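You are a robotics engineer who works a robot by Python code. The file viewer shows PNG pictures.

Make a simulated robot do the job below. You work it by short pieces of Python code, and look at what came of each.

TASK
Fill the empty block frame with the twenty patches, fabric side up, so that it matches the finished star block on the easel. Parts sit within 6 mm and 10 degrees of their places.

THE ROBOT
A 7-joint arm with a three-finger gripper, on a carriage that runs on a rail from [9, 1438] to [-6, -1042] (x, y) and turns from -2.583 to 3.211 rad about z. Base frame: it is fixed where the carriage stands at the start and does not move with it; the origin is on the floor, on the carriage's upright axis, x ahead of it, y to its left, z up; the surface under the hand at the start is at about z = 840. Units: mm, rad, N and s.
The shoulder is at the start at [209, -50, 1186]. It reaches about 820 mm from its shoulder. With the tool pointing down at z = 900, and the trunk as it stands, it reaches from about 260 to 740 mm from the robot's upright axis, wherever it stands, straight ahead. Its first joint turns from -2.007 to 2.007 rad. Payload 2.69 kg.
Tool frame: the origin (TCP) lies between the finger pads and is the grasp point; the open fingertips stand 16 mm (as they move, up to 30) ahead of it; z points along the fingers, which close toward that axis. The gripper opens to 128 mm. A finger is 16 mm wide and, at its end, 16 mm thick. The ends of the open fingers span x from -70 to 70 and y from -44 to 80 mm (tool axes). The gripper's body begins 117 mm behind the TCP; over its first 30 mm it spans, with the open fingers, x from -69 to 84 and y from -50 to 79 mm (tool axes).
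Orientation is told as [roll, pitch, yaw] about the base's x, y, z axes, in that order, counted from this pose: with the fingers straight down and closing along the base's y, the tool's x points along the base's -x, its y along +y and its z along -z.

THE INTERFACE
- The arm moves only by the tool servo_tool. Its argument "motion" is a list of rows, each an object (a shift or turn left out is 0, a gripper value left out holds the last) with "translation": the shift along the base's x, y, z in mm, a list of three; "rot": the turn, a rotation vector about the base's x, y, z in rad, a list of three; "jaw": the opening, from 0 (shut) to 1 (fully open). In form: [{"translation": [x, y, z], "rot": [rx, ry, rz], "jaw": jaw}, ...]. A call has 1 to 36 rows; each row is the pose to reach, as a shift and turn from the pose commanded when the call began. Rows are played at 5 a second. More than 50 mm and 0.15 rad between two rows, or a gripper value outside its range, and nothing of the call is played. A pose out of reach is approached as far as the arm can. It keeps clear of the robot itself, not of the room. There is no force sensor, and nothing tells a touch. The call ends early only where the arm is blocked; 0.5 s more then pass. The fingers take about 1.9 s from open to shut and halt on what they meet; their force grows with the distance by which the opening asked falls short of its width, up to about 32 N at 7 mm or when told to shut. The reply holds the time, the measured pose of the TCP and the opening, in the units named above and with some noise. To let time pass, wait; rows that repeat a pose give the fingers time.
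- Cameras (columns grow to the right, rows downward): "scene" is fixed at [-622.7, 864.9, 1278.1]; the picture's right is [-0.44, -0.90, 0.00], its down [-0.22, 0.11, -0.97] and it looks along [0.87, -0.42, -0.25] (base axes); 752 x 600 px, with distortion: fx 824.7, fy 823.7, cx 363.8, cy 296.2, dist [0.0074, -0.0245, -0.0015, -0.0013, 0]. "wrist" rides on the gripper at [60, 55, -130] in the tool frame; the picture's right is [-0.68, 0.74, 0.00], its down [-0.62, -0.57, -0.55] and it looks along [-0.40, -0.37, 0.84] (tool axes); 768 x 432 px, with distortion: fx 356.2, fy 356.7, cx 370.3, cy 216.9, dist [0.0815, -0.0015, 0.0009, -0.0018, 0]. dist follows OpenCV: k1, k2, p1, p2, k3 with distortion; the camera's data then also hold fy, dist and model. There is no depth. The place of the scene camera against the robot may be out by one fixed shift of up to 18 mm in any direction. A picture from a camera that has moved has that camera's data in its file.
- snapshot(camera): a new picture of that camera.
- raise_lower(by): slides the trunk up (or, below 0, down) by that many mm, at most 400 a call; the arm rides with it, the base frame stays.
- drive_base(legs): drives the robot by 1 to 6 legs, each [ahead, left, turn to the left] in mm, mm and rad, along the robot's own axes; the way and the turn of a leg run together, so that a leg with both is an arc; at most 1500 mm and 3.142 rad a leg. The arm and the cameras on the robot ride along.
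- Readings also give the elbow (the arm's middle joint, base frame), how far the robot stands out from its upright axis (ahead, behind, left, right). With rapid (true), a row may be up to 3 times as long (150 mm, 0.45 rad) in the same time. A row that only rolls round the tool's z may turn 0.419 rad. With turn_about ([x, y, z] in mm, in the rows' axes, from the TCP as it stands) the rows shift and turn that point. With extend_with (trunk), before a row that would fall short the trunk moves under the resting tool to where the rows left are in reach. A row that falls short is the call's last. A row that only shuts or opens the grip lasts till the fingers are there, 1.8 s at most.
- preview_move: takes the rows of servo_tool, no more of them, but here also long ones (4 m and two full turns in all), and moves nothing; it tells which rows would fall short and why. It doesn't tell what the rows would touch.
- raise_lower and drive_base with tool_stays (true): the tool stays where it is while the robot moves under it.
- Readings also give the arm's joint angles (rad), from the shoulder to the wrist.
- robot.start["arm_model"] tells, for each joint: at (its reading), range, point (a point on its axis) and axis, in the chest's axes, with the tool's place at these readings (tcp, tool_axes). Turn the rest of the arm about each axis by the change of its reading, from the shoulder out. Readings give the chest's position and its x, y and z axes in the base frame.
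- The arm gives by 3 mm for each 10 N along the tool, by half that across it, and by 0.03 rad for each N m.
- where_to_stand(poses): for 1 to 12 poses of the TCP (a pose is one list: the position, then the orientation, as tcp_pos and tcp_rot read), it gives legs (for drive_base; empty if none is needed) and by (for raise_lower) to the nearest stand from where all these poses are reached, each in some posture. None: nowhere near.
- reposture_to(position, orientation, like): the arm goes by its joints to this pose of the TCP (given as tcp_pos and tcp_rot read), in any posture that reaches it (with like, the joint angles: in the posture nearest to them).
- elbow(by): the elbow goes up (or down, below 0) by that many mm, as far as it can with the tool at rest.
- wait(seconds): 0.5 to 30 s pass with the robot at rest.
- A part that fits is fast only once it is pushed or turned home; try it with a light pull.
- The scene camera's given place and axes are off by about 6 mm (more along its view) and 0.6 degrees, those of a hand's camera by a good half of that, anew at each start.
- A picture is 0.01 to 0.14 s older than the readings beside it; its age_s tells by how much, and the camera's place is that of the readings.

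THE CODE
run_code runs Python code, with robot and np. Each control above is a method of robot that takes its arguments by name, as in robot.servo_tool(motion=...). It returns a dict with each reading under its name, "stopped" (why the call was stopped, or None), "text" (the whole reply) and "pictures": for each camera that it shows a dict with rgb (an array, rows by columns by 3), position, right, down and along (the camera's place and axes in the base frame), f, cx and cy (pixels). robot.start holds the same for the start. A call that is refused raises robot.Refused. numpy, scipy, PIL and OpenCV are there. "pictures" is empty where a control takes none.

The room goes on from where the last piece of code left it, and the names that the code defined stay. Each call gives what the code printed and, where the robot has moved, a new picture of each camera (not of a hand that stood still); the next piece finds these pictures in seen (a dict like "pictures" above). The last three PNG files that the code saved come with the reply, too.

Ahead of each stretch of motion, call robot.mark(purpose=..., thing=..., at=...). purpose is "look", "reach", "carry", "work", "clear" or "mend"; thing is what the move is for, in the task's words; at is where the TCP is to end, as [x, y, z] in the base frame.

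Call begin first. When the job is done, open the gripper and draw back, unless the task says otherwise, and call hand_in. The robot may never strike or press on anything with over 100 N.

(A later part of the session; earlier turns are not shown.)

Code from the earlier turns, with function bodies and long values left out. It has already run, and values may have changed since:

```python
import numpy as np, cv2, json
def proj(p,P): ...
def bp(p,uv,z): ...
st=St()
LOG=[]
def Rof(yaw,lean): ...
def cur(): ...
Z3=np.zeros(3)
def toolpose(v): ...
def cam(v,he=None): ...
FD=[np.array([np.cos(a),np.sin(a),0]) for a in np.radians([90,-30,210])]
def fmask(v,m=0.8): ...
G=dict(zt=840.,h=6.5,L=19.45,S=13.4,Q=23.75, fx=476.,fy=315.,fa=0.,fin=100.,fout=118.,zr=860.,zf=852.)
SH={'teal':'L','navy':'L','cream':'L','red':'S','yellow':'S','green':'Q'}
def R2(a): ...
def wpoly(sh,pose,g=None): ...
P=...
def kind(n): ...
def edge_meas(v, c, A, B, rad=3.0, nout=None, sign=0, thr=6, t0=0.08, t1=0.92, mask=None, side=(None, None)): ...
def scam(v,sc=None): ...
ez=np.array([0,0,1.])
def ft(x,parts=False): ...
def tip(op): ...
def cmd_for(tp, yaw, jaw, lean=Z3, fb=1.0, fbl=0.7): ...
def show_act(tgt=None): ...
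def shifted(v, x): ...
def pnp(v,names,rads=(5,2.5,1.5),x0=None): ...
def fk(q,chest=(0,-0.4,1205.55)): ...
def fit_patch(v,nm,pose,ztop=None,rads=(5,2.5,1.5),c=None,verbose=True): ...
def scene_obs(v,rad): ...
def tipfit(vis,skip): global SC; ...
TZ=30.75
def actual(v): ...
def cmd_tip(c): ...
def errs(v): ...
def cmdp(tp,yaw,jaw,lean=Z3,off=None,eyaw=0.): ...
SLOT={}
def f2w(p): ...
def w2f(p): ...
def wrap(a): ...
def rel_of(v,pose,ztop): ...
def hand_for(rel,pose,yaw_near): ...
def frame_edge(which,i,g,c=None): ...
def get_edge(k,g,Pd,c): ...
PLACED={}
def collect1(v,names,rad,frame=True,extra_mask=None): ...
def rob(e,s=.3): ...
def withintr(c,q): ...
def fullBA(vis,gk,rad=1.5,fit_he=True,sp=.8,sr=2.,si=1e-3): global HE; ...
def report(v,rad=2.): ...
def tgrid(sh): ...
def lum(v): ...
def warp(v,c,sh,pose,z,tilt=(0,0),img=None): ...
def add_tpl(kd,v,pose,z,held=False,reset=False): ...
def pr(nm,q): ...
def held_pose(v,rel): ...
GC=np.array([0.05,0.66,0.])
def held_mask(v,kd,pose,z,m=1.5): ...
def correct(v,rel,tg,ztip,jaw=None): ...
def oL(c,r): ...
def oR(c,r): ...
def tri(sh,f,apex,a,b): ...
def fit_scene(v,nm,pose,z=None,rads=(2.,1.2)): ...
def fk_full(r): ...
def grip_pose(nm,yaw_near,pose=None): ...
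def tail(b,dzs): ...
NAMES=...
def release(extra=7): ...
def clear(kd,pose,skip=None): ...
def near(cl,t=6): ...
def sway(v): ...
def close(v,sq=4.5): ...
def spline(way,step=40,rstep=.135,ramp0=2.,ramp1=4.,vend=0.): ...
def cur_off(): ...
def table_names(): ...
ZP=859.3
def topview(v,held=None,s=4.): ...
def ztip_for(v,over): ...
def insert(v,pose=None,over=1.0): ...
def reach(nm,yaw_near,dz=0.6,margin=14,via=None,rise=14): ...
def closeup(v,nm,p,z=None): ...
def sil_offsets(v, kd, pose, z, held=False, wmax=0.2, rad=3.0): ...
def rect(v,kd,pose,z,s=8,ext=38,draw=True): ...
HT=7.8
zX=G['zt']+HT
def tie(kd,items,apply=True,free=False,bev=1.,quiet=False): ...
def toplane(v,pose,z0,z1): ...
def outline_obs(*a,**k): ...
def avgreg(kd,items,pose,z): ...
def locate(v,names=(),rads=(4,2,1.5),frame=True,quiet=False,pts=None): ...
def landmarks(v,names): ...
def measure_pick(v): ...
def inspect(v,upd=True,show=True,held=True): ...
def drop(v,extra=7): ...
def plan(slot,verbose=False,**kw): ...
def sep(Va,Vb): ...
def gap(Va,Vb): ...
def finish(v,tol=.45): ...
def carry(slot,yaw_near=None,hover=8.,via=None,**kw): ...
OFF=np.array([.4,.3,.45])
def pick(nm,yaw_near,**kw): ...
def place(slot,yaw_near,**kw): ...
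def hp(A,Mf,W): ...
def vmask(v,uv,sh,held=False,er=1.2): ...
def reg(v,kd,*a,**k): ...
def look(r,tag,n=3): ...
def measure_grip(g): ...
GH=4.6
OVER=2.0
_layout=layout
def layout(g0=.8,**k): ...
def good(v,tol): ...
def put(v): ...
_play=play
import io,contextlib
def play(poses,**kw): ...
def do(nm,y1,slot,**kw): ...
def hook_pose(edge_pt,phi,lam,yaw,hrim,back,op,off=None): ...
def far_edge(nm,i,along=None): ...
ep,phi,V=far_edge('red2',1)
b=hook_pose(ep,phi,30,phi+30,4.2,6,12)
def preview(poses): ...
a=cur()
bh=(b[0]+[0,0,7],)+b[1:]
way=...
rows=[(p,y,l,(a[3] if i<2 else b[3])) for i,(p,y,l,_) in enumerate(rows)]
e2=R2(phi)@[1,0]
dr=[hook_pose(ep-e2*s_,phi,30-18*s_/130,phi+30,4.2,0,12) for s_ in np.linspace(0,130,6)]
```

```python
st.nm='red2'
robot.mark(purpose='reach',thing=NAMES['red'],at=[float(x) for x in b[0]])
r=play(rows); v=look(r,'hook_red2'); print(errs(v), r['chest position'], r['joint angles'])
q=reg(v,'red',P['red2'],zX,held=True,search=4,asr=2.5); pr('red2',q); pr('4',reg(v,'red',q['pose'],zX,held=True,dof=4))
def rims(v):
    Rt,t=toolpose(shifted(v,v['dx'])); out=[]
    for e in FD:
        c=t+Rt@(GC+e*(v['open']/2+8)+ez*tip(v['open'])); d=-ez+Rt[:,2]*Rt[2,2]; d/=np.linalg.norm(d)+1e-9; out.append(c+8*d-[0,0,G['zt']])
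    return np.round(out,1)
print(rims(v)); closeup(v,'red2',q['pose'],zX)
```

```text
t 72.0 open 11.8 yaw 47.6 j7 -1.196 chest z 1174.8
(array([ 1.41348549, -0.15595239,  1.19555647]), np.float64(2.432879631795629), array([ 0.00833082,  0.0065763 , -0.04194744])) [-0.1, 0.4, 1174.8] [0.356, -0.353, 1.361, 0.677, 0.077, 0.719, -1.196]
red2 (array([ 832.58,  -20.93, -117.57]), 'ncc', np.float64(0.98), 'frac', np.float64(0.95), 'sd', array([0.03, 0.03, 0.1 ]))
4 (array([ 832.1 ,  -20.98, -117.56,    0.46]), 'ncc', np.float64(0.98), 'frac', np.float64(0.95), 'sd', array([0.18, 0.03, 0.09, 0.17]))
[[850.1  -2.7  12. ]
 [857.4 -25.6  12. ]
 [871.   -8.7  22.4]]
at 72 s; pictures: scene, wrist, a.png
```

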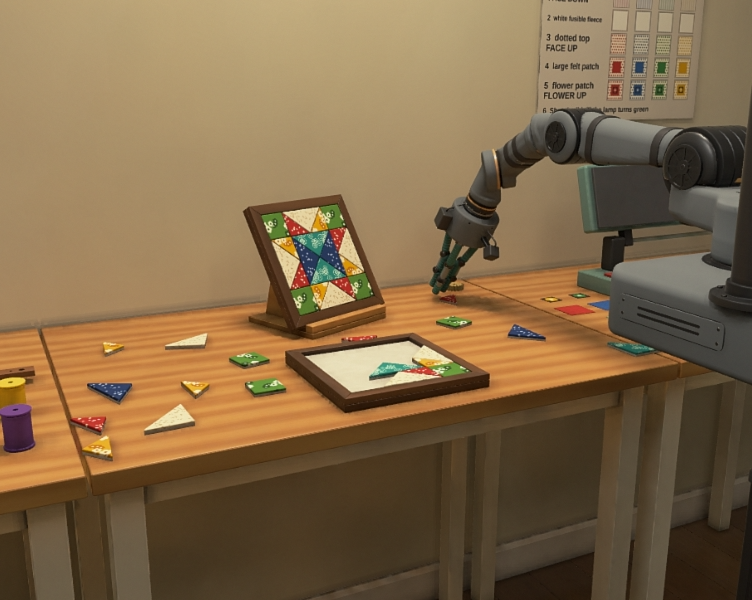

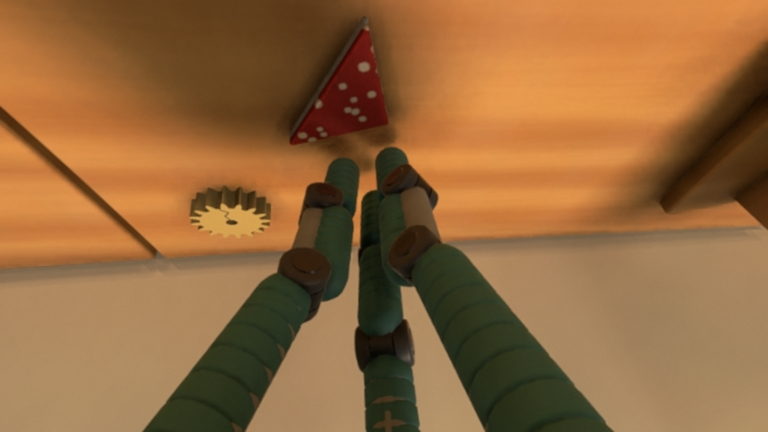

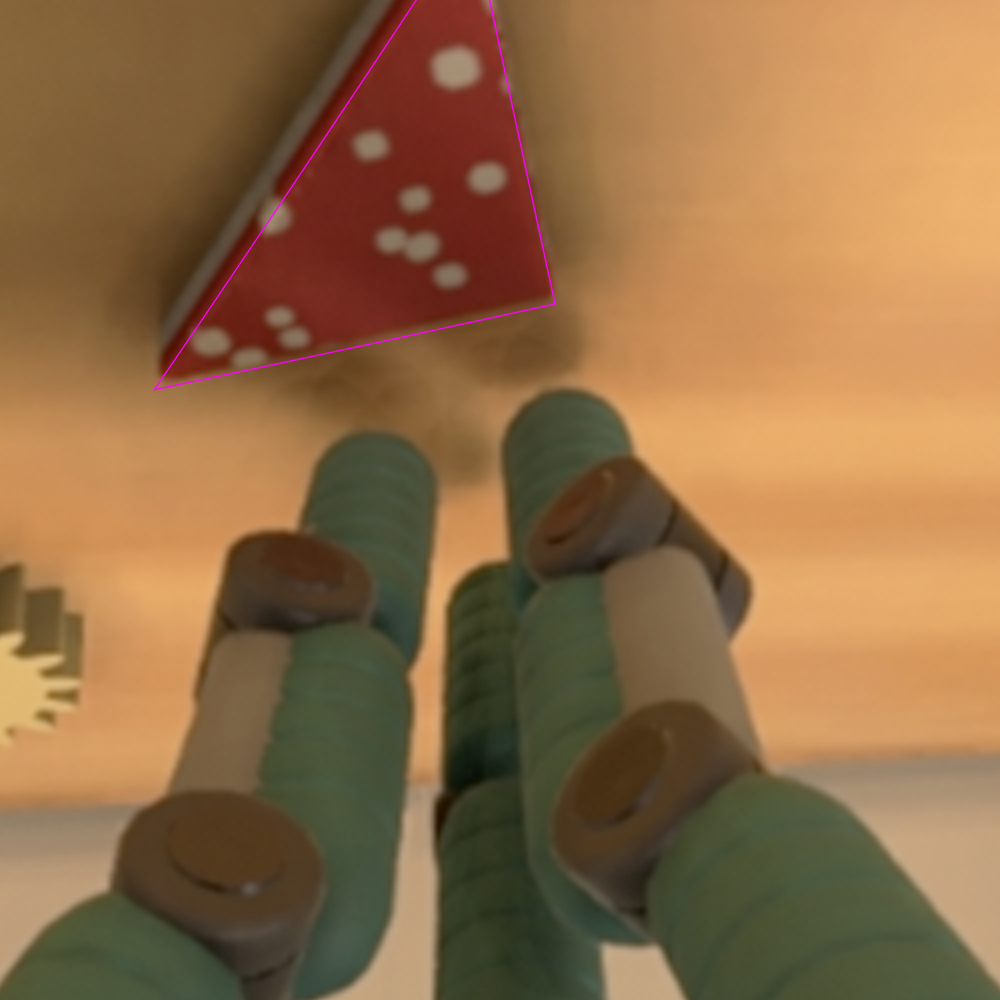

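```python
P['red2']=q['pose']; ep,phi,V=far_edge('red2',1); e2=R2(phi)@[1,0]; yh=st.yaw
def drag(ep,phi,lam0,lam1,L,off0,op=12,hrim=4.2,back=5):
    e2=R2(phi)@[1,0]; yh=st.yaw
    def pose(s_,dz=0):
        k=np.clip(s_/L,0,1); p=hook_pose(ep-e2*s_,phi,lam0+(lam1-lam0)*k,yh,hrim,0,op,off=off0*(1-k)+OFF*k); return (p[0]+[0,0,dz],)+p[1:]
    n=int(L/16)+3; t=np.arange(1,n+1)/n; ss=-back+(L+back)*(t*t*(3-2*t))
    rows=[pose(-back,3),pose(-back)]+[pose(s_) for s_ in ss]
    robot.mark(purpose='work',thing=NAMES[kind(st.nm)],at=[float(x) for x in rows[-1][0]])
    return play(rows)
r=drag(ep,phi,30,12,130,errs(v)[0]-[0,0,.3])
v=look(r,'dragged_red2'); p0=[*(np.array(P['red2'][:2])-e2*130),P['red2'][2]]
q=reg(v,'red',p0,zX,held=True,search=5,asr=7.5); pr('red2',q); print(np.round(p0,1),rims(v)); closeup(v,'red2',q['pose'],zX)
```

```text
t 74.9 open 11.8 yaw 47.6 j7 -1.087 chest z 1177.5
red2 (array([ 710.76,  -63.08, -117.37]), 'ncc', np.float64(0.97), 'frac', np.float64(0.95), 'sd', array([0.03, 0.03, 0.12]))
[ 708.5  -59.9 -117.6] [[720.1 -45.8   5.1]
 [727.4 -68.8   5.1]
 [743.2 -51.2   9.5]]
at 75 s; pictures: scene, wrist, a.png
```

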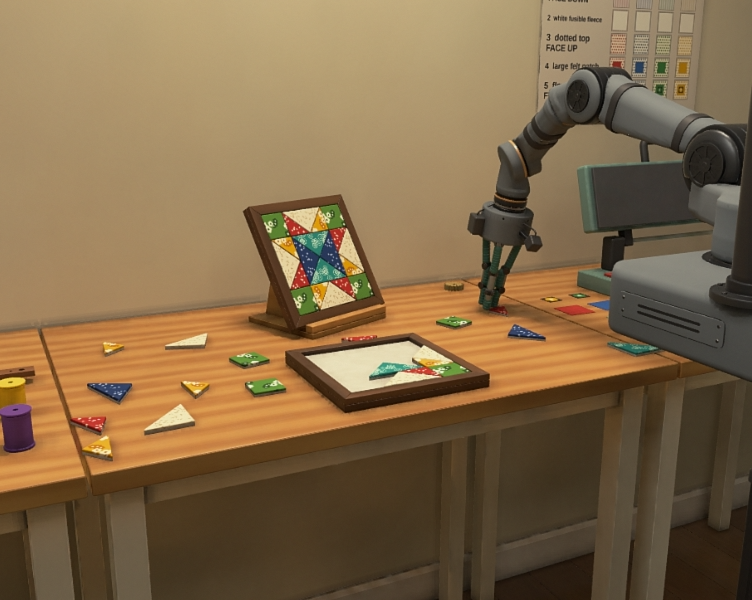

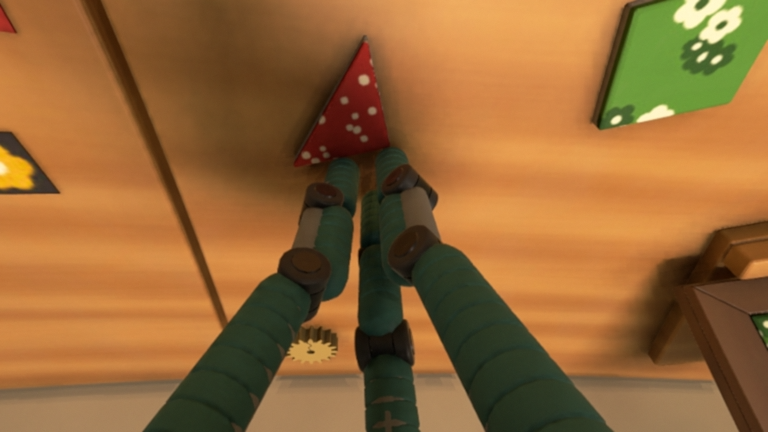

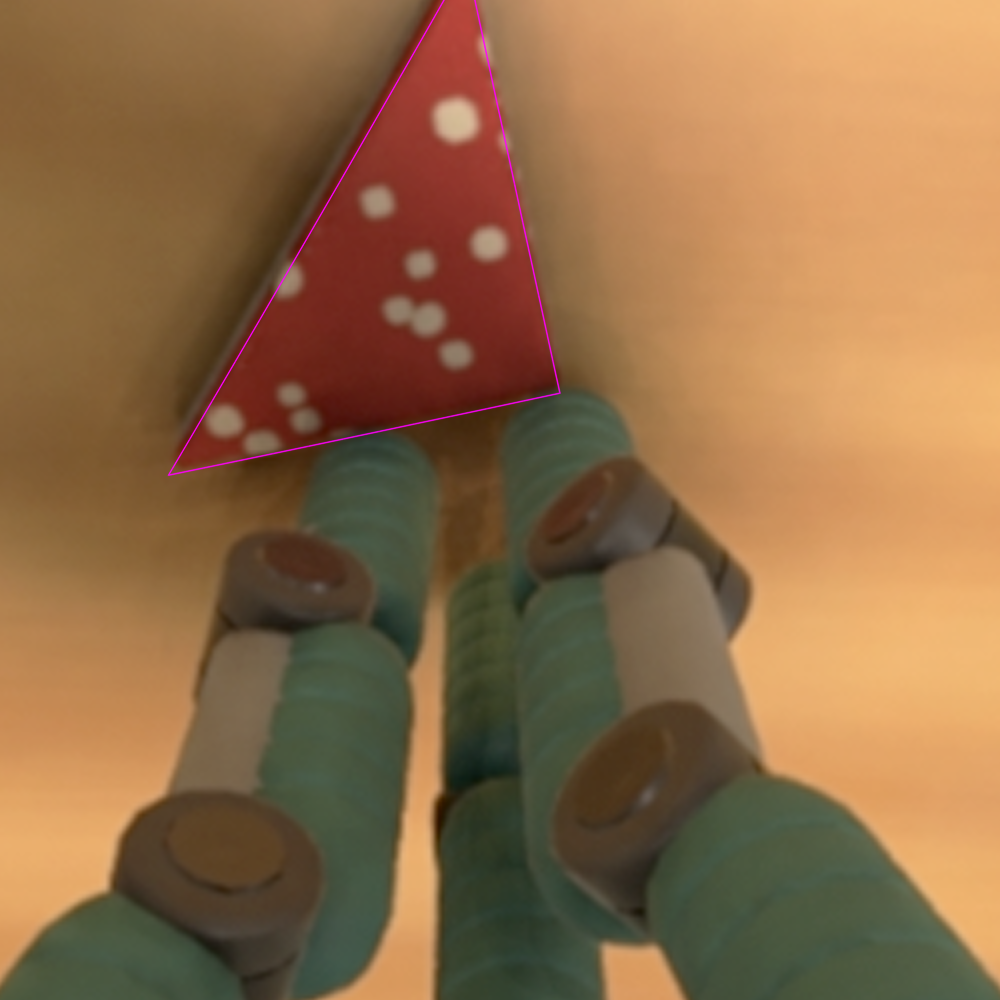

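```python
def regrasp(nm,yaw_near,e2,margin=14):
    c,yaw,w=grip_pose(nm,yaw_near); j=(w+margin)/128; b=cmdp(np.r_[c,G['zt']+GH+.6-(TZ-tip(w))],yaw,j); a=cur()
    robot.mark(purpose='reach',thing=NAMES[kind(nm)],at=[float(x) for x in b[0]])
    way=[a,(a[0]+np.r_[e2*2,11],a[1],a[2]*.9,a[3]),((a[0]+b[0])/2+[0,0,22],(a[1]+yaw)/2,a[2]*.4,j),(b[0]+[0,0,15],yaw,Z3,j),b]
    rows=spline(way,step=22,ramp0=1.5,ramp1=3.); rows=[(p,y,l,(a[3] if i<1 else j)) for i,(p,y,l,_) in enumerate(rows)]
    r=play(rows); v=look(r,'at_'+nm); locate(v,quiet=True); p0=np.array(P[nm]); ok=measure_pick(v)
    if not ok or np.hypot(*(np.array(P[nm])-p0)[:2])>6: print('CHECK PICK'); return None
    g=close(v); return g if measure_grip(g) else print('CHECK GRIP')
P['red2']=q['pose']
g=regrasp('red2',33,e2)
if g is not None: w=place('red_right',15)
```

```text
t 76.6 open 42.4 yaw 32.6 j7 -0.935 chest z 1177.5
red2 pose [ 709.56  -62.41 -117.34] moved [-1.2  0.7  0. ] ncc 0.99 frac 0.95 dz -0.12 tips over table 4.72
t 77.5 open 28.8 yaw 32.7 j7 -0.93 chest z 1177.5
expected 29.4
grip ncc 0.98 frac 0.81 dz,tilt% [-0.15  1.02 -0.31] rel [  -0.21   -0.58 -149.57    3.79] sticks out 4.21
layout: gap 0.74 least insert room [('green_nearleft', 0.74), ('yellow_near', 1.63), ('green_farleft', 1.74), ('cream_far', 1.75)]
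red_right target off [-1.29  0.14] {'wright': 2.45, 'yellow_right': 2.89, 'cream_right': 0.74} | insert off [1.03 1.02 0.  ] {'wright': 3.47, 'cream_right': 2.19}
t 81.2 open 28.8 yaw 14.5 j7 0.281 chest z 1173.3
loc d [-2.   1.2 -0.5 -0.4  0.4  0.3] sd [0.08 0.09 0.14] med 0.09 208 | tip [515.48 252.5  866.38] 14.7 [0.17 0.08] | act-cmd [-0.19  0.5  -0.32] 0.18
held slip [-0.04  0.    0.04] ncc 0.98 frac 0.81 dz,tilt% [-0.56  0.31 -0.81]
  yellow_right [-0. -0.  0.] 0.94/0.82; cream_right [ 0.  -0.2  0.1] 0.94/0.71
vs target [0.41 1.21 0.22] clear {'wright': 3.72, 'yellow_right': 3.44, 'cream_right': 1.79} tips over rim 7.23 bottom under rim -3.02
t 82.2 open 28.8 yaw 14.3 j7 0.29 chest z 1173.3
loc d [-1.6  1.8 -0.6 -0.8  0.4  1.2] sd [0.08 0.09 0.13] med 0.08 208 | tip [516.42 252.21 862.27] 14.17 [0.14 0.13] | act-cmd [0.13 0.4  0.69] -0.12
held slip [ 0.01  0.   -0.01] ncc 0.98 frac 0.81 dz,tilt% [-0.35 -0.11 -0.75]
  yellow_right [-0. -0.  0.] 0.94/0.81; cream_right [-0.  -0.1  0.1] 0.95/0.70
vs target [ 1.34  0.92 -0.31] clear {'wright': 3.3, 'yellow_right': 4.48, 'cream_right': 2.49} tips over rim 3.12 bottom under rim 1.09
t 82.6 open 28.8 yaw 14.6 j7 0.286 chest z 1173.3
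loc d [-1.2  0.9 -0.4 -0.4  0.1  0.2] sd [0.08 0.09 0.13] med 0.07 206 | tip [515.2  251.74 861.14] 14.69 [0.16 0.09] | act-cmd [0.26 0.85 0.68] 0.08
held slip [-0.  0. -0.] ncc 0.98 frac 0.81 dz,tilt% [-0.66  0.47 -0.84]
  yellow_right [-0. -0. -0.] 0.94/0.82; cream_right [ 0.  -0.1  0.1] 0.95/0.68
vs target [0.13 0.45 0.2 ] clear {'wright': 2.95, 'yellow_right': 3.02, 'cream_right': 1.1} tips over rim 1.99 bottom under rim 2.22
t 83.2 open 36.2 yaw 14.6 j7 0.286 chest z 1173.3
loc d [-1.3  1.2 -0.7 -0.6  0.3  0.7] sd [0.08 0.09 0.13] med 0.08 211 | tip [515.03 251.66 861.28] 14.67 [0.15 0.11] | act-cmd [0.08 0.77 0.82] 0.07
landed shift [-0.02 -0.03 -0.81] ncc 0.98 frac 0.92 | 6dof [-0.18  0.08 -0.84] dz,tilt% [ 0.36  0.07 -0.41] ncc 0.984
clear {'wright': 2.73, 'yellow_right': 3.29, 'cream_right': 1.09}
at 83 s; pictures: scene, wrist, a.png
```

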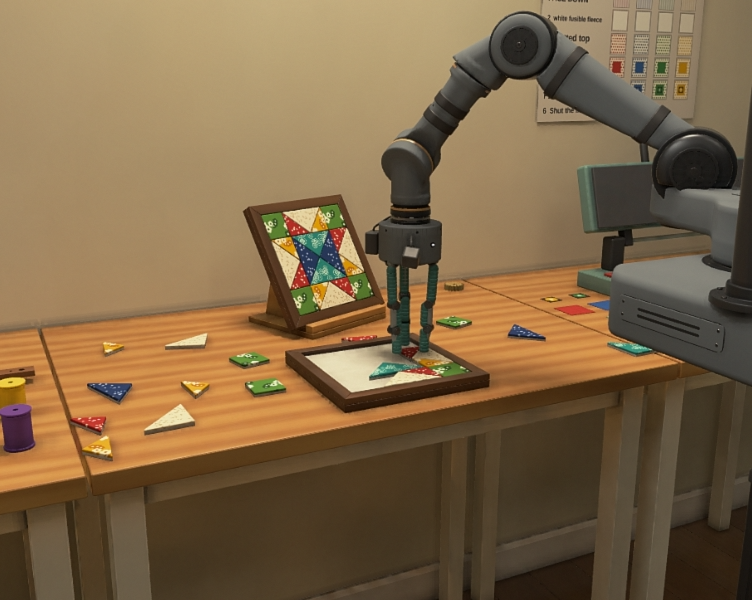

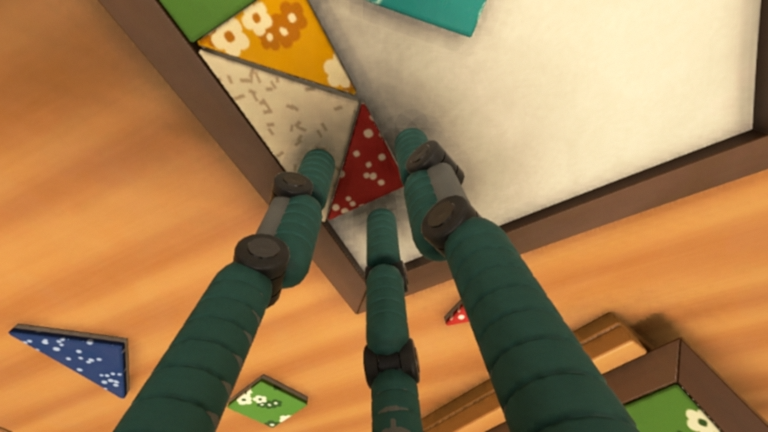

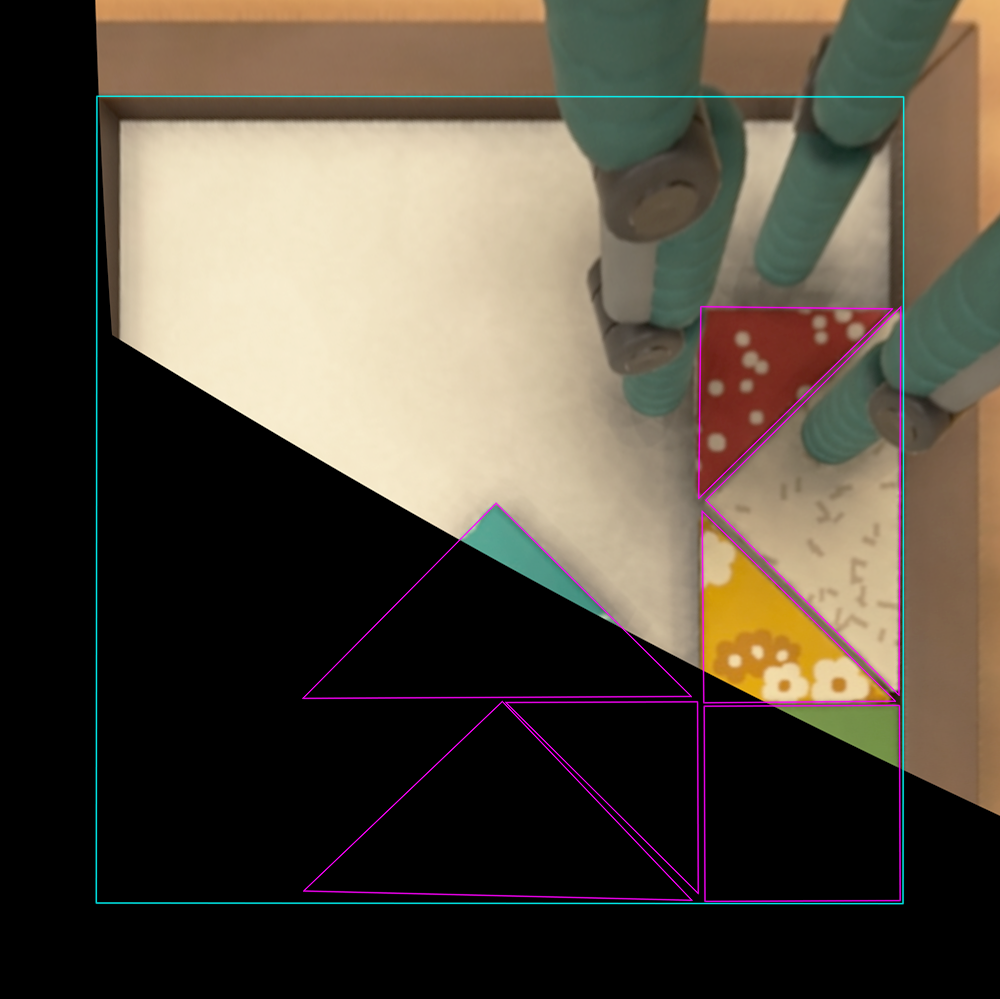

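```python
BIAS=np.array([-.3,-1.,-.7])
w=do('green2',61,'green_farright')
```

```text
t 86.0 open 72.4 yaw 61.2 j7 -1.11 chest z 1173.3
green2 pose [675.3   63.65 107.11] moved [ 1.2 -1.4  0.9] ncc 0.99 frac 0.98 dz -0.54 tips over table 5.24
t 87.0 open 58.4 yaw 62.0 j7 -1.122 chest z 1173.3
expected 59.1
grip ncc 0.98 frac 0.97 dz,tilt% [-0.65 -0.11 -0.15] rel [ 0.53 -5.38 46.    2.78] sticks out 5.57
layout: gap 0.74 least insert room [('green_nearleft', 0.74), ('cream_left', 1.58), ('cream_far', 1.59), ('yellow_near', 1.63)]
green_farright target off [-0.18 -0.12] {'wfar': 1.63, 'wright': 1.33, 'cream_right': 2.17, 'red_right': 2.07} | insert off [-0.22  0.52  0.  ] {'wfar': 1.84, 'wright': 1.84, 'cream_right': 2.19, 'red_right': 1.84}
t 91.5 open 58.4 yaw -46.0 j7 1.222 chest z 1172.7
loc d [-1.1  0.8 -0.4 -1.4 -0.3  0.6] sd [0.11 0.14 0.14] med 0.25 133 | tip [558.16 245.26 865.78] -45.83 [ 0.11 -0.25] | act-cmd [-0.45  0.91 -0.57] 0.22
held slip [ 0.01  0.05 -0.06] ncc 0.98 frac 0.97 dz,tilt% [0.02 0.56 0.23]
  teal_near [-0.2 -0.3  0. ] 0.99/0.43; green_nearright [-0.2 -0.1 -0. ] 0.99/0.92; red_near [-0.  -0.2  0. ] 0.99/0.85; yellow_right [-0.2 -0.1 -0. ] 0.96/0.85; cream_right [-0.2 -0.1  0. ] 0.99/0.52; red_right [-0.3 -0.   0.1] 0.98/0.33
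vs target [-1.04  1.16  0.16] clear {'wfar': 2.6, 'wright': 2.42, 'cream_right': 2.03, 'red_right': 0.97} tips over rim 6.98 bottom under rim -1.41
t 92.4 open 58.4 yaw -46.2 j7 1.23 chest z 1172.7
loc d [ 0.2  0.8 -0.  -0.2 -0.8 -1.3] sd [0.14 0.13 0.17] med 0.14 115 | tip [559.5  243.95 862.19] -46.35 [ 0.11 -0.21] | act-cmd [0.06 0.25 0.72] -0.15
held slip [0.   0.   0.01] ncc 0.98 frac 0.97 dz,tilt% [-0.08  0.45  0.11]
  teal_near [-0.   0.   0.1] 0.98/0.42; green_nearright [-0.1 -0.1 -0. ] 0.99/0.87; red_near [0.  0.  0.1] 0.99/0.74; yellow_right [ 0.  0. -0.] 0.96/0.85; cream_right [ 0.1 -0.1  0. ] 0.99/0.54; red_right [0.2 0.1 0.1] 0.97/0.35
vs target [ 0.27 -0.11 -0.36] clear {'wfar': 1.2, 'wright': 1.07, 'cream_right': 2.31, 'red_right': 2.5} tips over rim 3.39 bottom under rim 2.18
t 93.0 open 65.4 yaw -46.2 j7 1.23 chest z 1172.7
loc d [ 0.1  0.8 -0.  -0.2 -0.8 -1.1] sd [0.14 0.13 0.17] med 0.11 115 | tip [559.39 243.87 862.2 ] -46.34 [ 0.11 -0.21] | act-cmd [-0.05  0.17  0.73] -0.13
landed shift [ 0.44  0.22 -0.03] ncc 0.99 frac 0.98 | 6dof [ 0.45  0.72 -0.05] dz,tilt% [ 0.99 -0.37  0.65] ncc 0.988
clear {'wfar': 0.75, 'wright': 1.28, 'cream_right': 2.8, 'red_right': 2.95}
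at 93 s; pictures: scene, wrist, a.png
```

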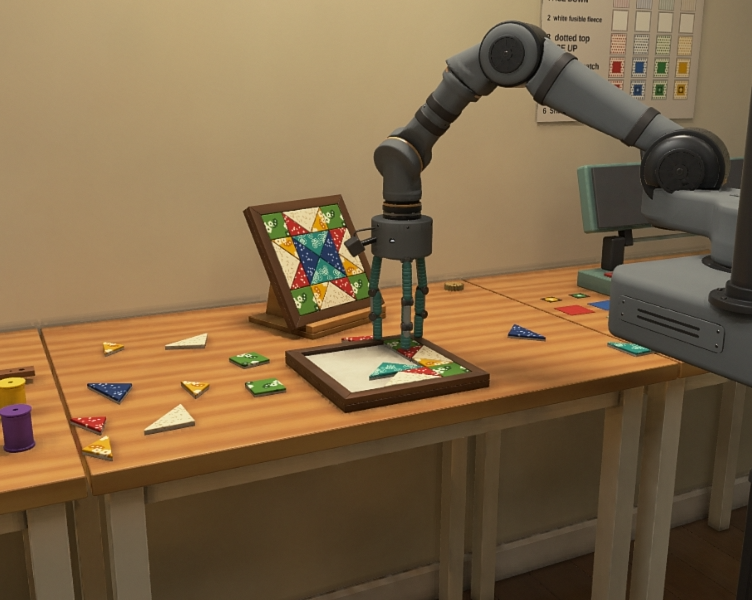

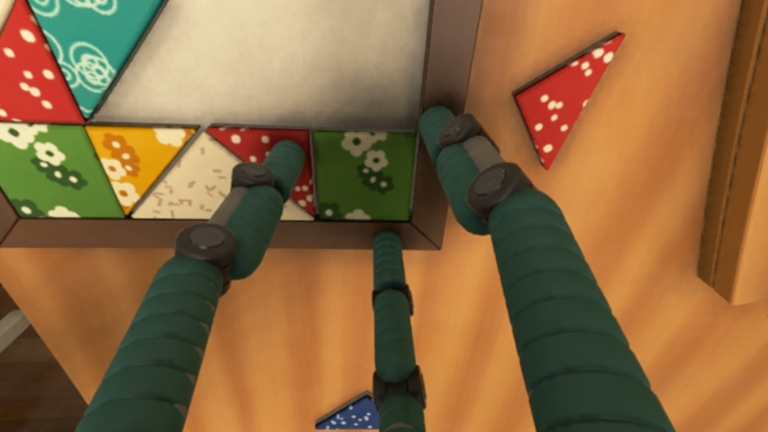

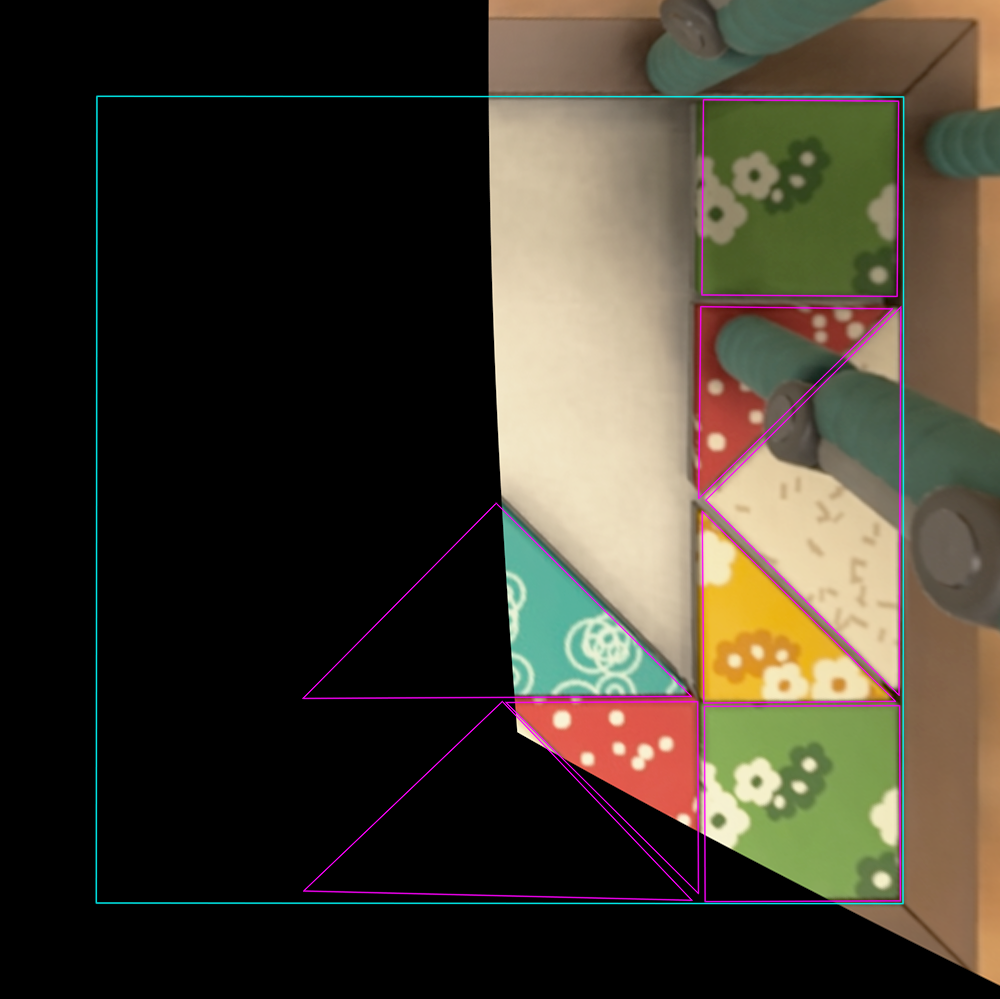

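```python
def collect1(v,names,rad,frame=True):
    c=cam(shifted(v,v['dx'])); obs=[]; M=fmask(v).copy()
    if v.get('hmask') is not None: M|=v['hmask']
    key=tuple(PLACED)
    if v.get('pmkey')!=key:
        v['pmkey']=key; v['pm']=np.zeros((432,768),bool)
        for n in PLACED: v['pm']|=held_mask(v,kind(n),P[n],ZP,m=4.5)
    if frame:
        for i in range(4):
            A,B,n=frame_edge('in_top',i,G); ang=np.degrees(np.arctan2((A-c['position'])@n,c['position'][2]-A[2]))
            todo=[('in_top',-1)] if ang<-3 else ([('in_bot',-1),('in_top',1)] if ang>22 else [])
            A,B,n=frame_edge('out_top',i,G); ang=np.degrees(np.arctan2(-(A-c['position'])@n,c['position'][2]-A[2]))
            todo+=[('out_top',1)] if ang<-3 else ([('out_bot',1),('out_top',-1)] if ang>15 else [])
            for wh,sg in todo:
                A,B,n=frame_edge(wh,i,G,c); T,U=edge_meas(v,c,A,B,rad,n,sg,t0=.04,t1=.96,mask=(M|v['pm']) if wh[:2]=='in' else M)
                if len(T)>=3: obs.append((0,('f',wh,i),T,U))
    return obs
BIAS=np.array([-.3,-.8,-.45])
w=do('navy1',-60,'navy_right')
```

```text
t 95.7 open 55.6 yaw -60.0 j7 1.11 chest z 1174.0
code27:8: RuntimeWarning: invalid value encountered in cast
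  M=np.zeros((432,768),np.uint8); cv2.fillConvexPoly(M,cv2.convexHull(np.vstack(pts).round().astype(np.int32)),1); return M>0
navy1 pose [558.71  -6.16 -89.96] moved [-0.1 -0.8  0.1] ncc 0.99 frac 0.84 dz -0.23 tips over table 3.24
t 96.8 open 41.3 yaw -59.8 j7 1.108 chest z 1174.0
expected 41.8
grip ncc 0.97 frac 0.65 dz,tilt% [-0.16 -0.5   0.11] rel [  0.52  -0.34 -30.19   2.5 ] sticks out 5.29
layout: gap 0.73 least insert room [('green_nearleft', 0.73), ('cream_left', 1.58), ('cream_far', 1.59), ('yellow_near', 1.63)]
navy_right target off [-0.55  0.45] {'teal_near': 0.73, 'green_nearright': 3.31, 'red_near': 1.32, 'yellow_right': 1.61, 'cream_right': 2.5, 'red_right': 0.73, 'green_farright': 3.63} | insert off [3.29 1.37 0.  ] {'teal_near': 2.11, 'yellow_right': 2.98, 'cream_right': 3.87, 'red_right': 2.11, 'green_farright': 2.87}
t 100.0 open 41.3 yaw -59.9 j7 1.695 chest z 1173.7
loc d [-0.7  1.1  0.2 -0.7  1.2  1.5] sd [0.07 0.09 0.05] med 0.18 189 | tip [482.03 288.95 867.12] -59.83 [-0.08  0.1 ] | act-cmd [-1.29  0.89  0.22] 0.03
held slip [-0.02  0.03  0.05] ncc 0.98 frac 0.65 dz,tilt% [0.47 0.22 0.49]
  teal_near [-0.  -0.1 -0. ] 0.96/0.69; red_near [-0.1 -0.2 -0.1] 0.99/0.34; cream_near [-0.1 -0.2 -0.1] 0.98/0.91; yellow_right [-0.2 -0.   0.3] 0.95/0.61; cream_right [-0.1 -0.1  0. ] 0.97/0.30; green_farright [-0.5 -0.1  0.1] 0.99/0.55
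vs target [1.58 1.99 0.08] clear {'teal_near': 0.52, 'green_nearright': 5.8, 'red_near': 2.94, 'yellow_right': 3.57, 'cream_right': 4.49, 'red_right': 2.72, 'green_farright': 3.92} tips over rim 7.77 bottom under rim -2.48
t 100.8 open 41.3 yaw -59.9 j7 1.693 chest z 1173.7
loc d [-0.7  0.5 -0.1 -1.6  1.3  0.5] sd [0.07 0.09 0.05] med 0.17 190 | tip [484.42 288.19 862.14] -59.86 [0.   0.02] | act-cmd [-0.61  0.74  0.9 ] 0.09
held slip [ 0.    0.01 -0.04] ncc 0.98 frac 0.65 dz,tilt% [0.6 0.5 0.7]
  teal_near [-0.1 -0.1  0. ] 0.96/0.68; red_near [-0.1 -0.2  0. ] 0.99/0.45; cream_near [-0.1 -0.2 -0. ] 0.98/0.91; yellow_right [-0.2 -0.1  0.1] 0.95/0.60; cream_right [-0.2 -0.2 -0. ] 0.98/0.34; green_farright [-0.4 -0.1  0.1] 0.99/0.50
vs target [3.98 1.23 0.02] clear {'teal_near': 2.7, 'red_near': 5.32, 'yellow_right': 2.82, 'cream_right': 3.74, 'red_right': 1.97, 'green_farright': 2.78} tips over rim 2.78 bottom under rim 2.51
t 101.5 open 41.3 yaw -60.0 j7 1.707 chest z 1173.7
loc d [-1.2  0.3 -0.3 -1.6  1.4 -0.7] sd [0.06 0.08 0.05] med 0.18 182 | tip [478.97 286.22 860.83] -59.83 [-0.05  0.02] | act-cmd [-2.09  0.    0.38] 0.14
held slip [-0.01 -0.    0.01] ncc 0.98 frac 0.65 dz,tilt% [0.51 0.43 0.46]
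  teal_near [-0.1 -0.1  0. ] 0.96/0.69; red_near [-0.1 -0.2 -0. ] 0.98/0.33; cream_near [-0.1 -0.1  0. ] 0.98/0.91; yellow_right [-0.1 -0.1  0. ] 0.96/0.68; green_farright [-0.3 -0.1  0.1] 0.99/0.63
vs target [-1.48 -0.74  0.06] clear {'teal_near': 0.25, 'green_nearright': 1.74, 'red_near': 0.08, 'yellow_right': 0.85, 'cream_right': 1.77, 'red_right': -0.01, 'green_farright': 4.67} tips over rim 1.47 bottom under rim 3.82
NOT RELEASED
at 101 s; pictures: scene, wrist
```

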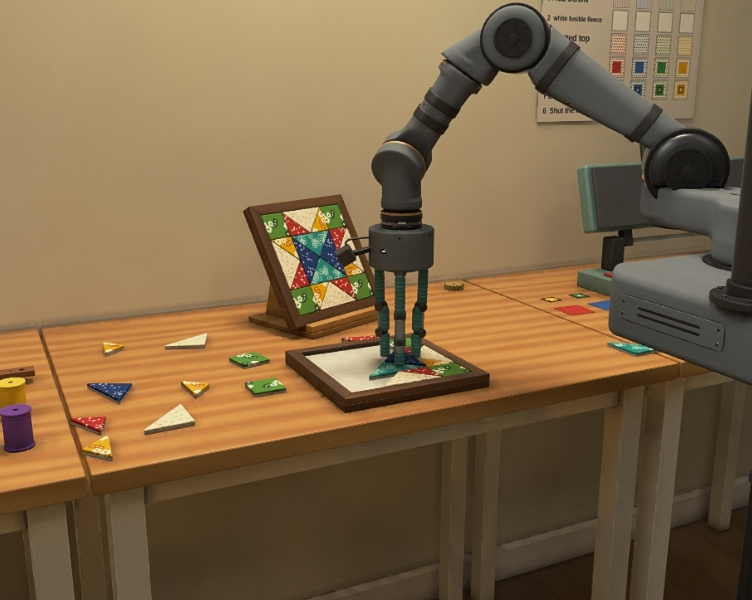

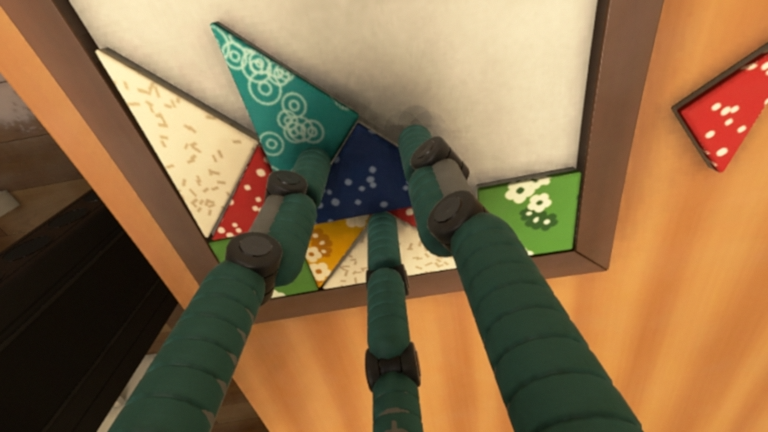

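```python
def held_mask(v,kd,pose,z,m=1.5):
    c=cam(shifted(v,v['dx'])); g=dict(G); g[SH[kd]]+=m; V=wpoly(SH[kd],pose,g); pts=[]
    for zz in (z,z-HT):
        for i in range(len(V)): pts.append(np.r_[V[i],zz]+np.r_[V[(i+1)%len(V)]-V[i],0]*np.linspace(0,1,6)[:,None])
    X=np.vstack(pts); d=X-c['position']; ok=(d@c['along'])/np.linalg.norm(d,axis=1)>.45; M=np.zeros((432,768),np.uint8)
    if ok.sum()>2: cv2.fillConvexPoly(M,cv2.convexHull(proj(c,X[ok]).round().astype(np.int32)),1)
    return M>0
def slide(v,pose,over):
    b=correct(v,st.rel,pose,ztip_for(v,over)); a=cur(); d=np.linalg.norm(b[0]-a[0])
    ks=[.45,.75,.85] if d>2.5 else ([.5,.85] if d>1.2 else [.85])
    r=play([(a[0]+(b[0]-a[0])*k,a[1]+(b[1]-a[1])*k,a[2],a[3]) for k in ks]); return look(r,'in_'+st.nm)
def put(v):
    v=insert(v,over=OVER-.2); inspect(v,show=False)
    if not v['ok']: print('CHECK INSERT'); return v
    if good(v,.65): return drop(v)
    v=slide(v,st.tg,over=OVER); inspect(v,show=False)
    if good(v,1.1): return drop(v)
    print('NOT RELEASED'); return v
w=drop(w); inspect(w,held=False)
```

```text
t 102.0 open 48.9 yaw -60.0 j7 1.707 chest z 1173.7
loc d [-0.8  0.3 -0.4 -1.4  0.8  0.2] sd [0.06 0.08 0.05] med 0.17 179 | tip [478.92 286.14 860.74] -59.87 [-0.06  0.07] | act-cmd [-2.14 -0.07  0.29] 0.1
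landed shift [-0.12 -0.37  0.43] ncc 0.99 frac 0.77 | 6dof [0.03 0.09 0.44] dz,tilt% [0.88 0.01 0.  ] ncc 0.99
clear {'teal_near': 0.61, 'green_nearright': 1.24, 'red_near': 0.62, 'yellow_right': 0.47, 'cream_right': 1.41, 'red_right': -0.36, 'green_farright': 4.64}
loc d [-0.8  0.3 -0.4 -1.4  0.8  0.2] sd [0.06 0.08 0.05] med 0.17 179 | tip [478.92 286.15 860.74] -59.87 [-0.06  0.07] | act-cmd [-2.13 -0.07  0.29] 0.1
  teal_near [-0.  -0.1  0. ] 0.96/0.65; cream_near [-0.1 -0.1 -0. ] 0.98/0.91; yellow_right [-0.1 -0.1 -0. ] 0.95/0.84; cream_right [-0.1 -0.2 -0. ] 0.97/0.41; green_farright [-0.3 -0.1  0.1] 0.99/0.45
at 102 s; pictures: scene, wrist, a.png
```

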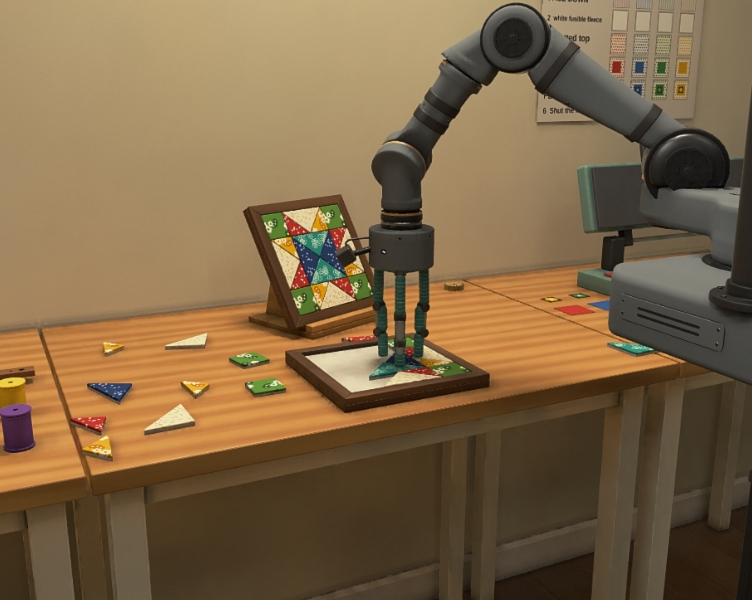

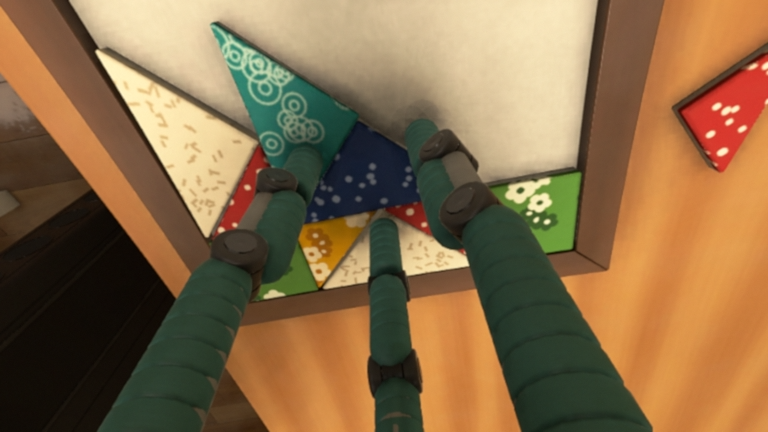

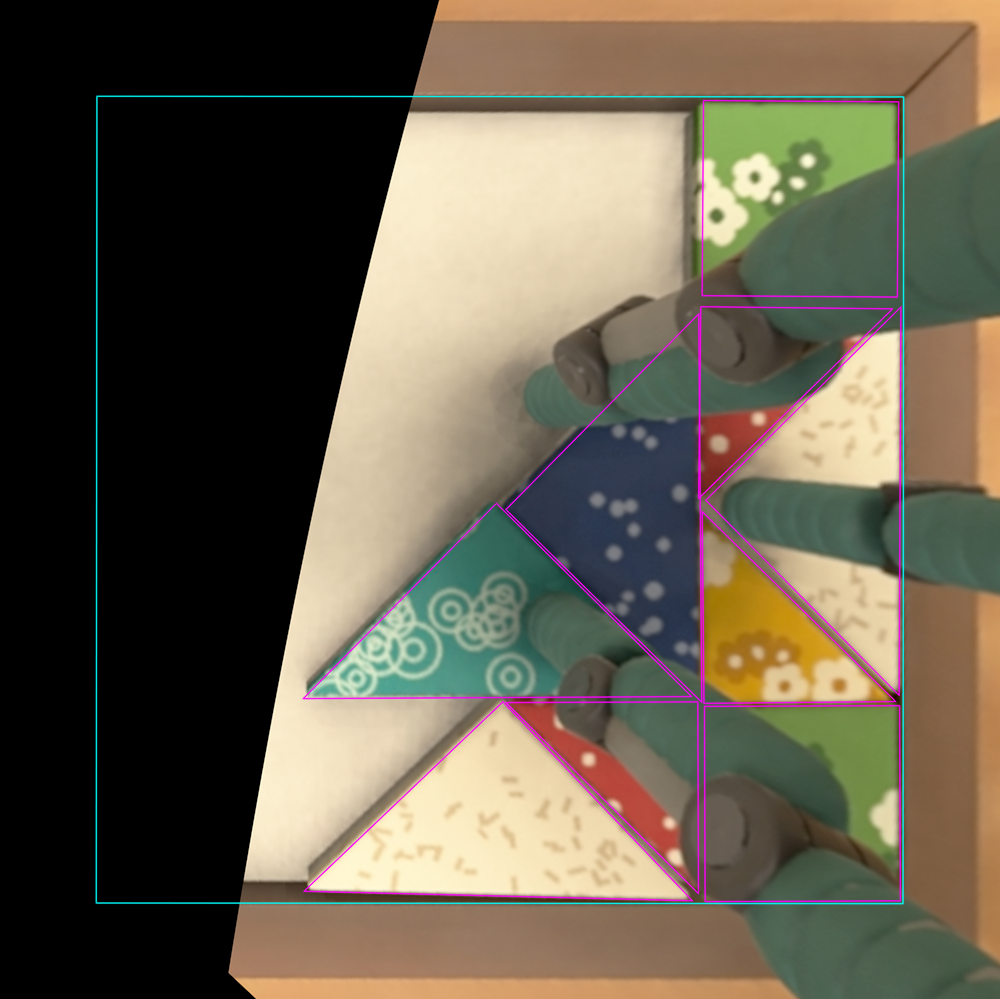

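```python
q=reg(LOG[0],'teal',[395.5,-123.5,-43.4],zX,search=4); pr('teal2',q)
P['teal2']=[395.5,-123.5,-43.4]
BIAS=np.array([-.6,-.6,-.35])
w=do('teal2',-13,'teal_far')
```

```text
teal2 (array([ 394.8 , -124.79,  -43.14]), 'ncc', np.float64(0.96), 'frac', np.float64(0.3), 'sd', array([0.03, 0.05, 0.08]))
t 105.7 open 55.7 yaw -13.4 j7 0.265 chest z 1173.8
teal2 pose [ 393.75 -124.5   -43.07] moved [-1.7 -1.   0.3] ncc 0.98 frac 0.88 dz 0.18 tips over table 6.08
t 107.0 open 41.3 yaw -12.8 j7 0.251 chest z 1173.8
expected 41.8
grip ncc 0.97 frac 0.66 dz,tilt% [ 0.04 -0.55  0.54] rel [  0.78  -0.01 -30.51   4.13] sticks out 3.66
layout: gap 0.77 least insert room [('green_nearleft', 0.77), ('yellow_near', 1.61), ('cream_far', 1.69), ('cream_left', 1.7)]
teal_far target off [-0.48 -1.11] {'teal_near': 2.28, 'red_right': 0.77, 'green_farright': 2.35, 'navy_right': 1.66} | insert off [0.99 1.02 0.  ] {'teal_near': 2.42, 'red_right': 2.19, 'green_farright': 2.22, 'navy_right': 3.08}
t 111.1 open 41.3 yaw 30.5 j7 0.065 chest z 1177.2
loc d [-0.6 -0.8 -1.6 -0.5 -0.3 -0.5] sd [0.06 0.06 0.04] med 0.14 246 | tip [509.96 314.66 867.26] 30.43 [0.02 0.05] | act-cmd [0.28 0.24 0.36] -0.04
held slip [ 0.04 -0.02 -0.04] ncc 0.97 frac 0.66 dz,tilt% [ 0.35 -1.08  0.45]
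  teal_near [ 0.  -0.1 -0. ] 0.98/0.84; yellow_right [ 0.  -0.1 -0.1] 0.94/0.85; cream_right [ 0.  -0.2 -0.1] 0.98/0.91; red_right [-0.2 -0.5  0.4] 0.99/0.44; navy_right [0.1 0.  0. ] 0.98/0.75
vs target [ 0.91  0.94 -0.08] clear {'teal_near': 2.36, 'red_right': 2.06, 'green_farright': 2.21, 'navy_right': 2.87} tips over rim 7.91 bottom under rim -4.24
t 112.1 open 41.3 yaw 30.5 j7 0.07 chest z 1177.2
loc d [-0.5 -0.  -1.5 -0.2 -0.8  0.4] sd [0.05 0.05 0.04] med 0.16 247 | tip [509.77 314.55 861.03] 30.42 [0.   0.07] | act-cmd [0.02 0.05 0.23] -0.13
held slip [ 0.01 -0.    0.02] ncc 0.97 frac 0.66 dz,tilt% [ 0.34 -0.98  0.41]
  teal_near [ 0.  -0.1 -0. ] 0.97/0.85; yellow_right [ 0.  -0.1 -0.1] 0.93/0.85; cream_right [ 0.  -0.1 -0. ] 0.98/0.91; red_right [-0.2 -0.5  0.3] 0.98/0.44; navy_right [0.1 0.  0. ] 0.98/0.71
vs target [ 0.73  0.83 -0.07] clear {'teal_near': 2.24, 'red_right': 1.9, 'green_farright': 2.24, 'navy_right': 2.65} tips over rim 1.67 bottom under rim 1.99
t 112.5 open 41.3 yaw 30.6 j7 0.072 chest z 1177.2
loc d [-0.5 -0.4 -1.5 -0.6 -0.2 -0.2] sd [0.05 0.05 0.04] med 0.12 246 | tip [509.34 313.47 860.93] 30.42 [0.01 0.03] | act-cmd [ 0.21 -0.32 -0.15] -0.19
held slip [-0. -0.  0.] ncc 0.97 frac 0.66 dz,tilt% [ 0.34 -0.93  0.42]
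  teal_near [ 0.  -0.1  0. ] 0.97/0.85; yellow_right [ 0.  -0.1 -0. ] 0.93/0.85; cream_right [ 0.  -0.1 -0. ] 0.98/0.91; red_right [-0.2 -0.5  0.3] 0.99/0.39; navy_right [0. 0. 0.] 0.98/0.71
vs target [ 0.3  -0.25 -0.07] clear {'teal_near': 2.61, 'red_right': 0.86, 'green_farright': 2.03, 'navy_right': 1.58} tips over rim 1.58 bottom under rim 2.09
t 113.1 open 48.0 yaw 30.6 j7 0.072 chest z 1177.2
loc d [-0.2 -0.2 -1.5 -0.1 -0.7  0.2] sd [0.05 0.05 0.04] med 0.13 237 | tip [509.28 313.41 861.  ] 30.4 [0.01 0.06] | act-cmd [ 0.15 -0.38 -0.07] -0.21
landed shift [ 0.4  -0.06  0.05] ncc 0.98 frac 0.77 | 6dof [-0.03  0.04  0.13] dz,tilt% [ 0.86 -0.68  0.46] ncc 0.977
clear {'teal_near': 2.95, 'red_right': 1.14, 'green_farright': 1.6, 'navy_right': 1.85}
at 113 s; pictures: scene, wrist, a.png
```

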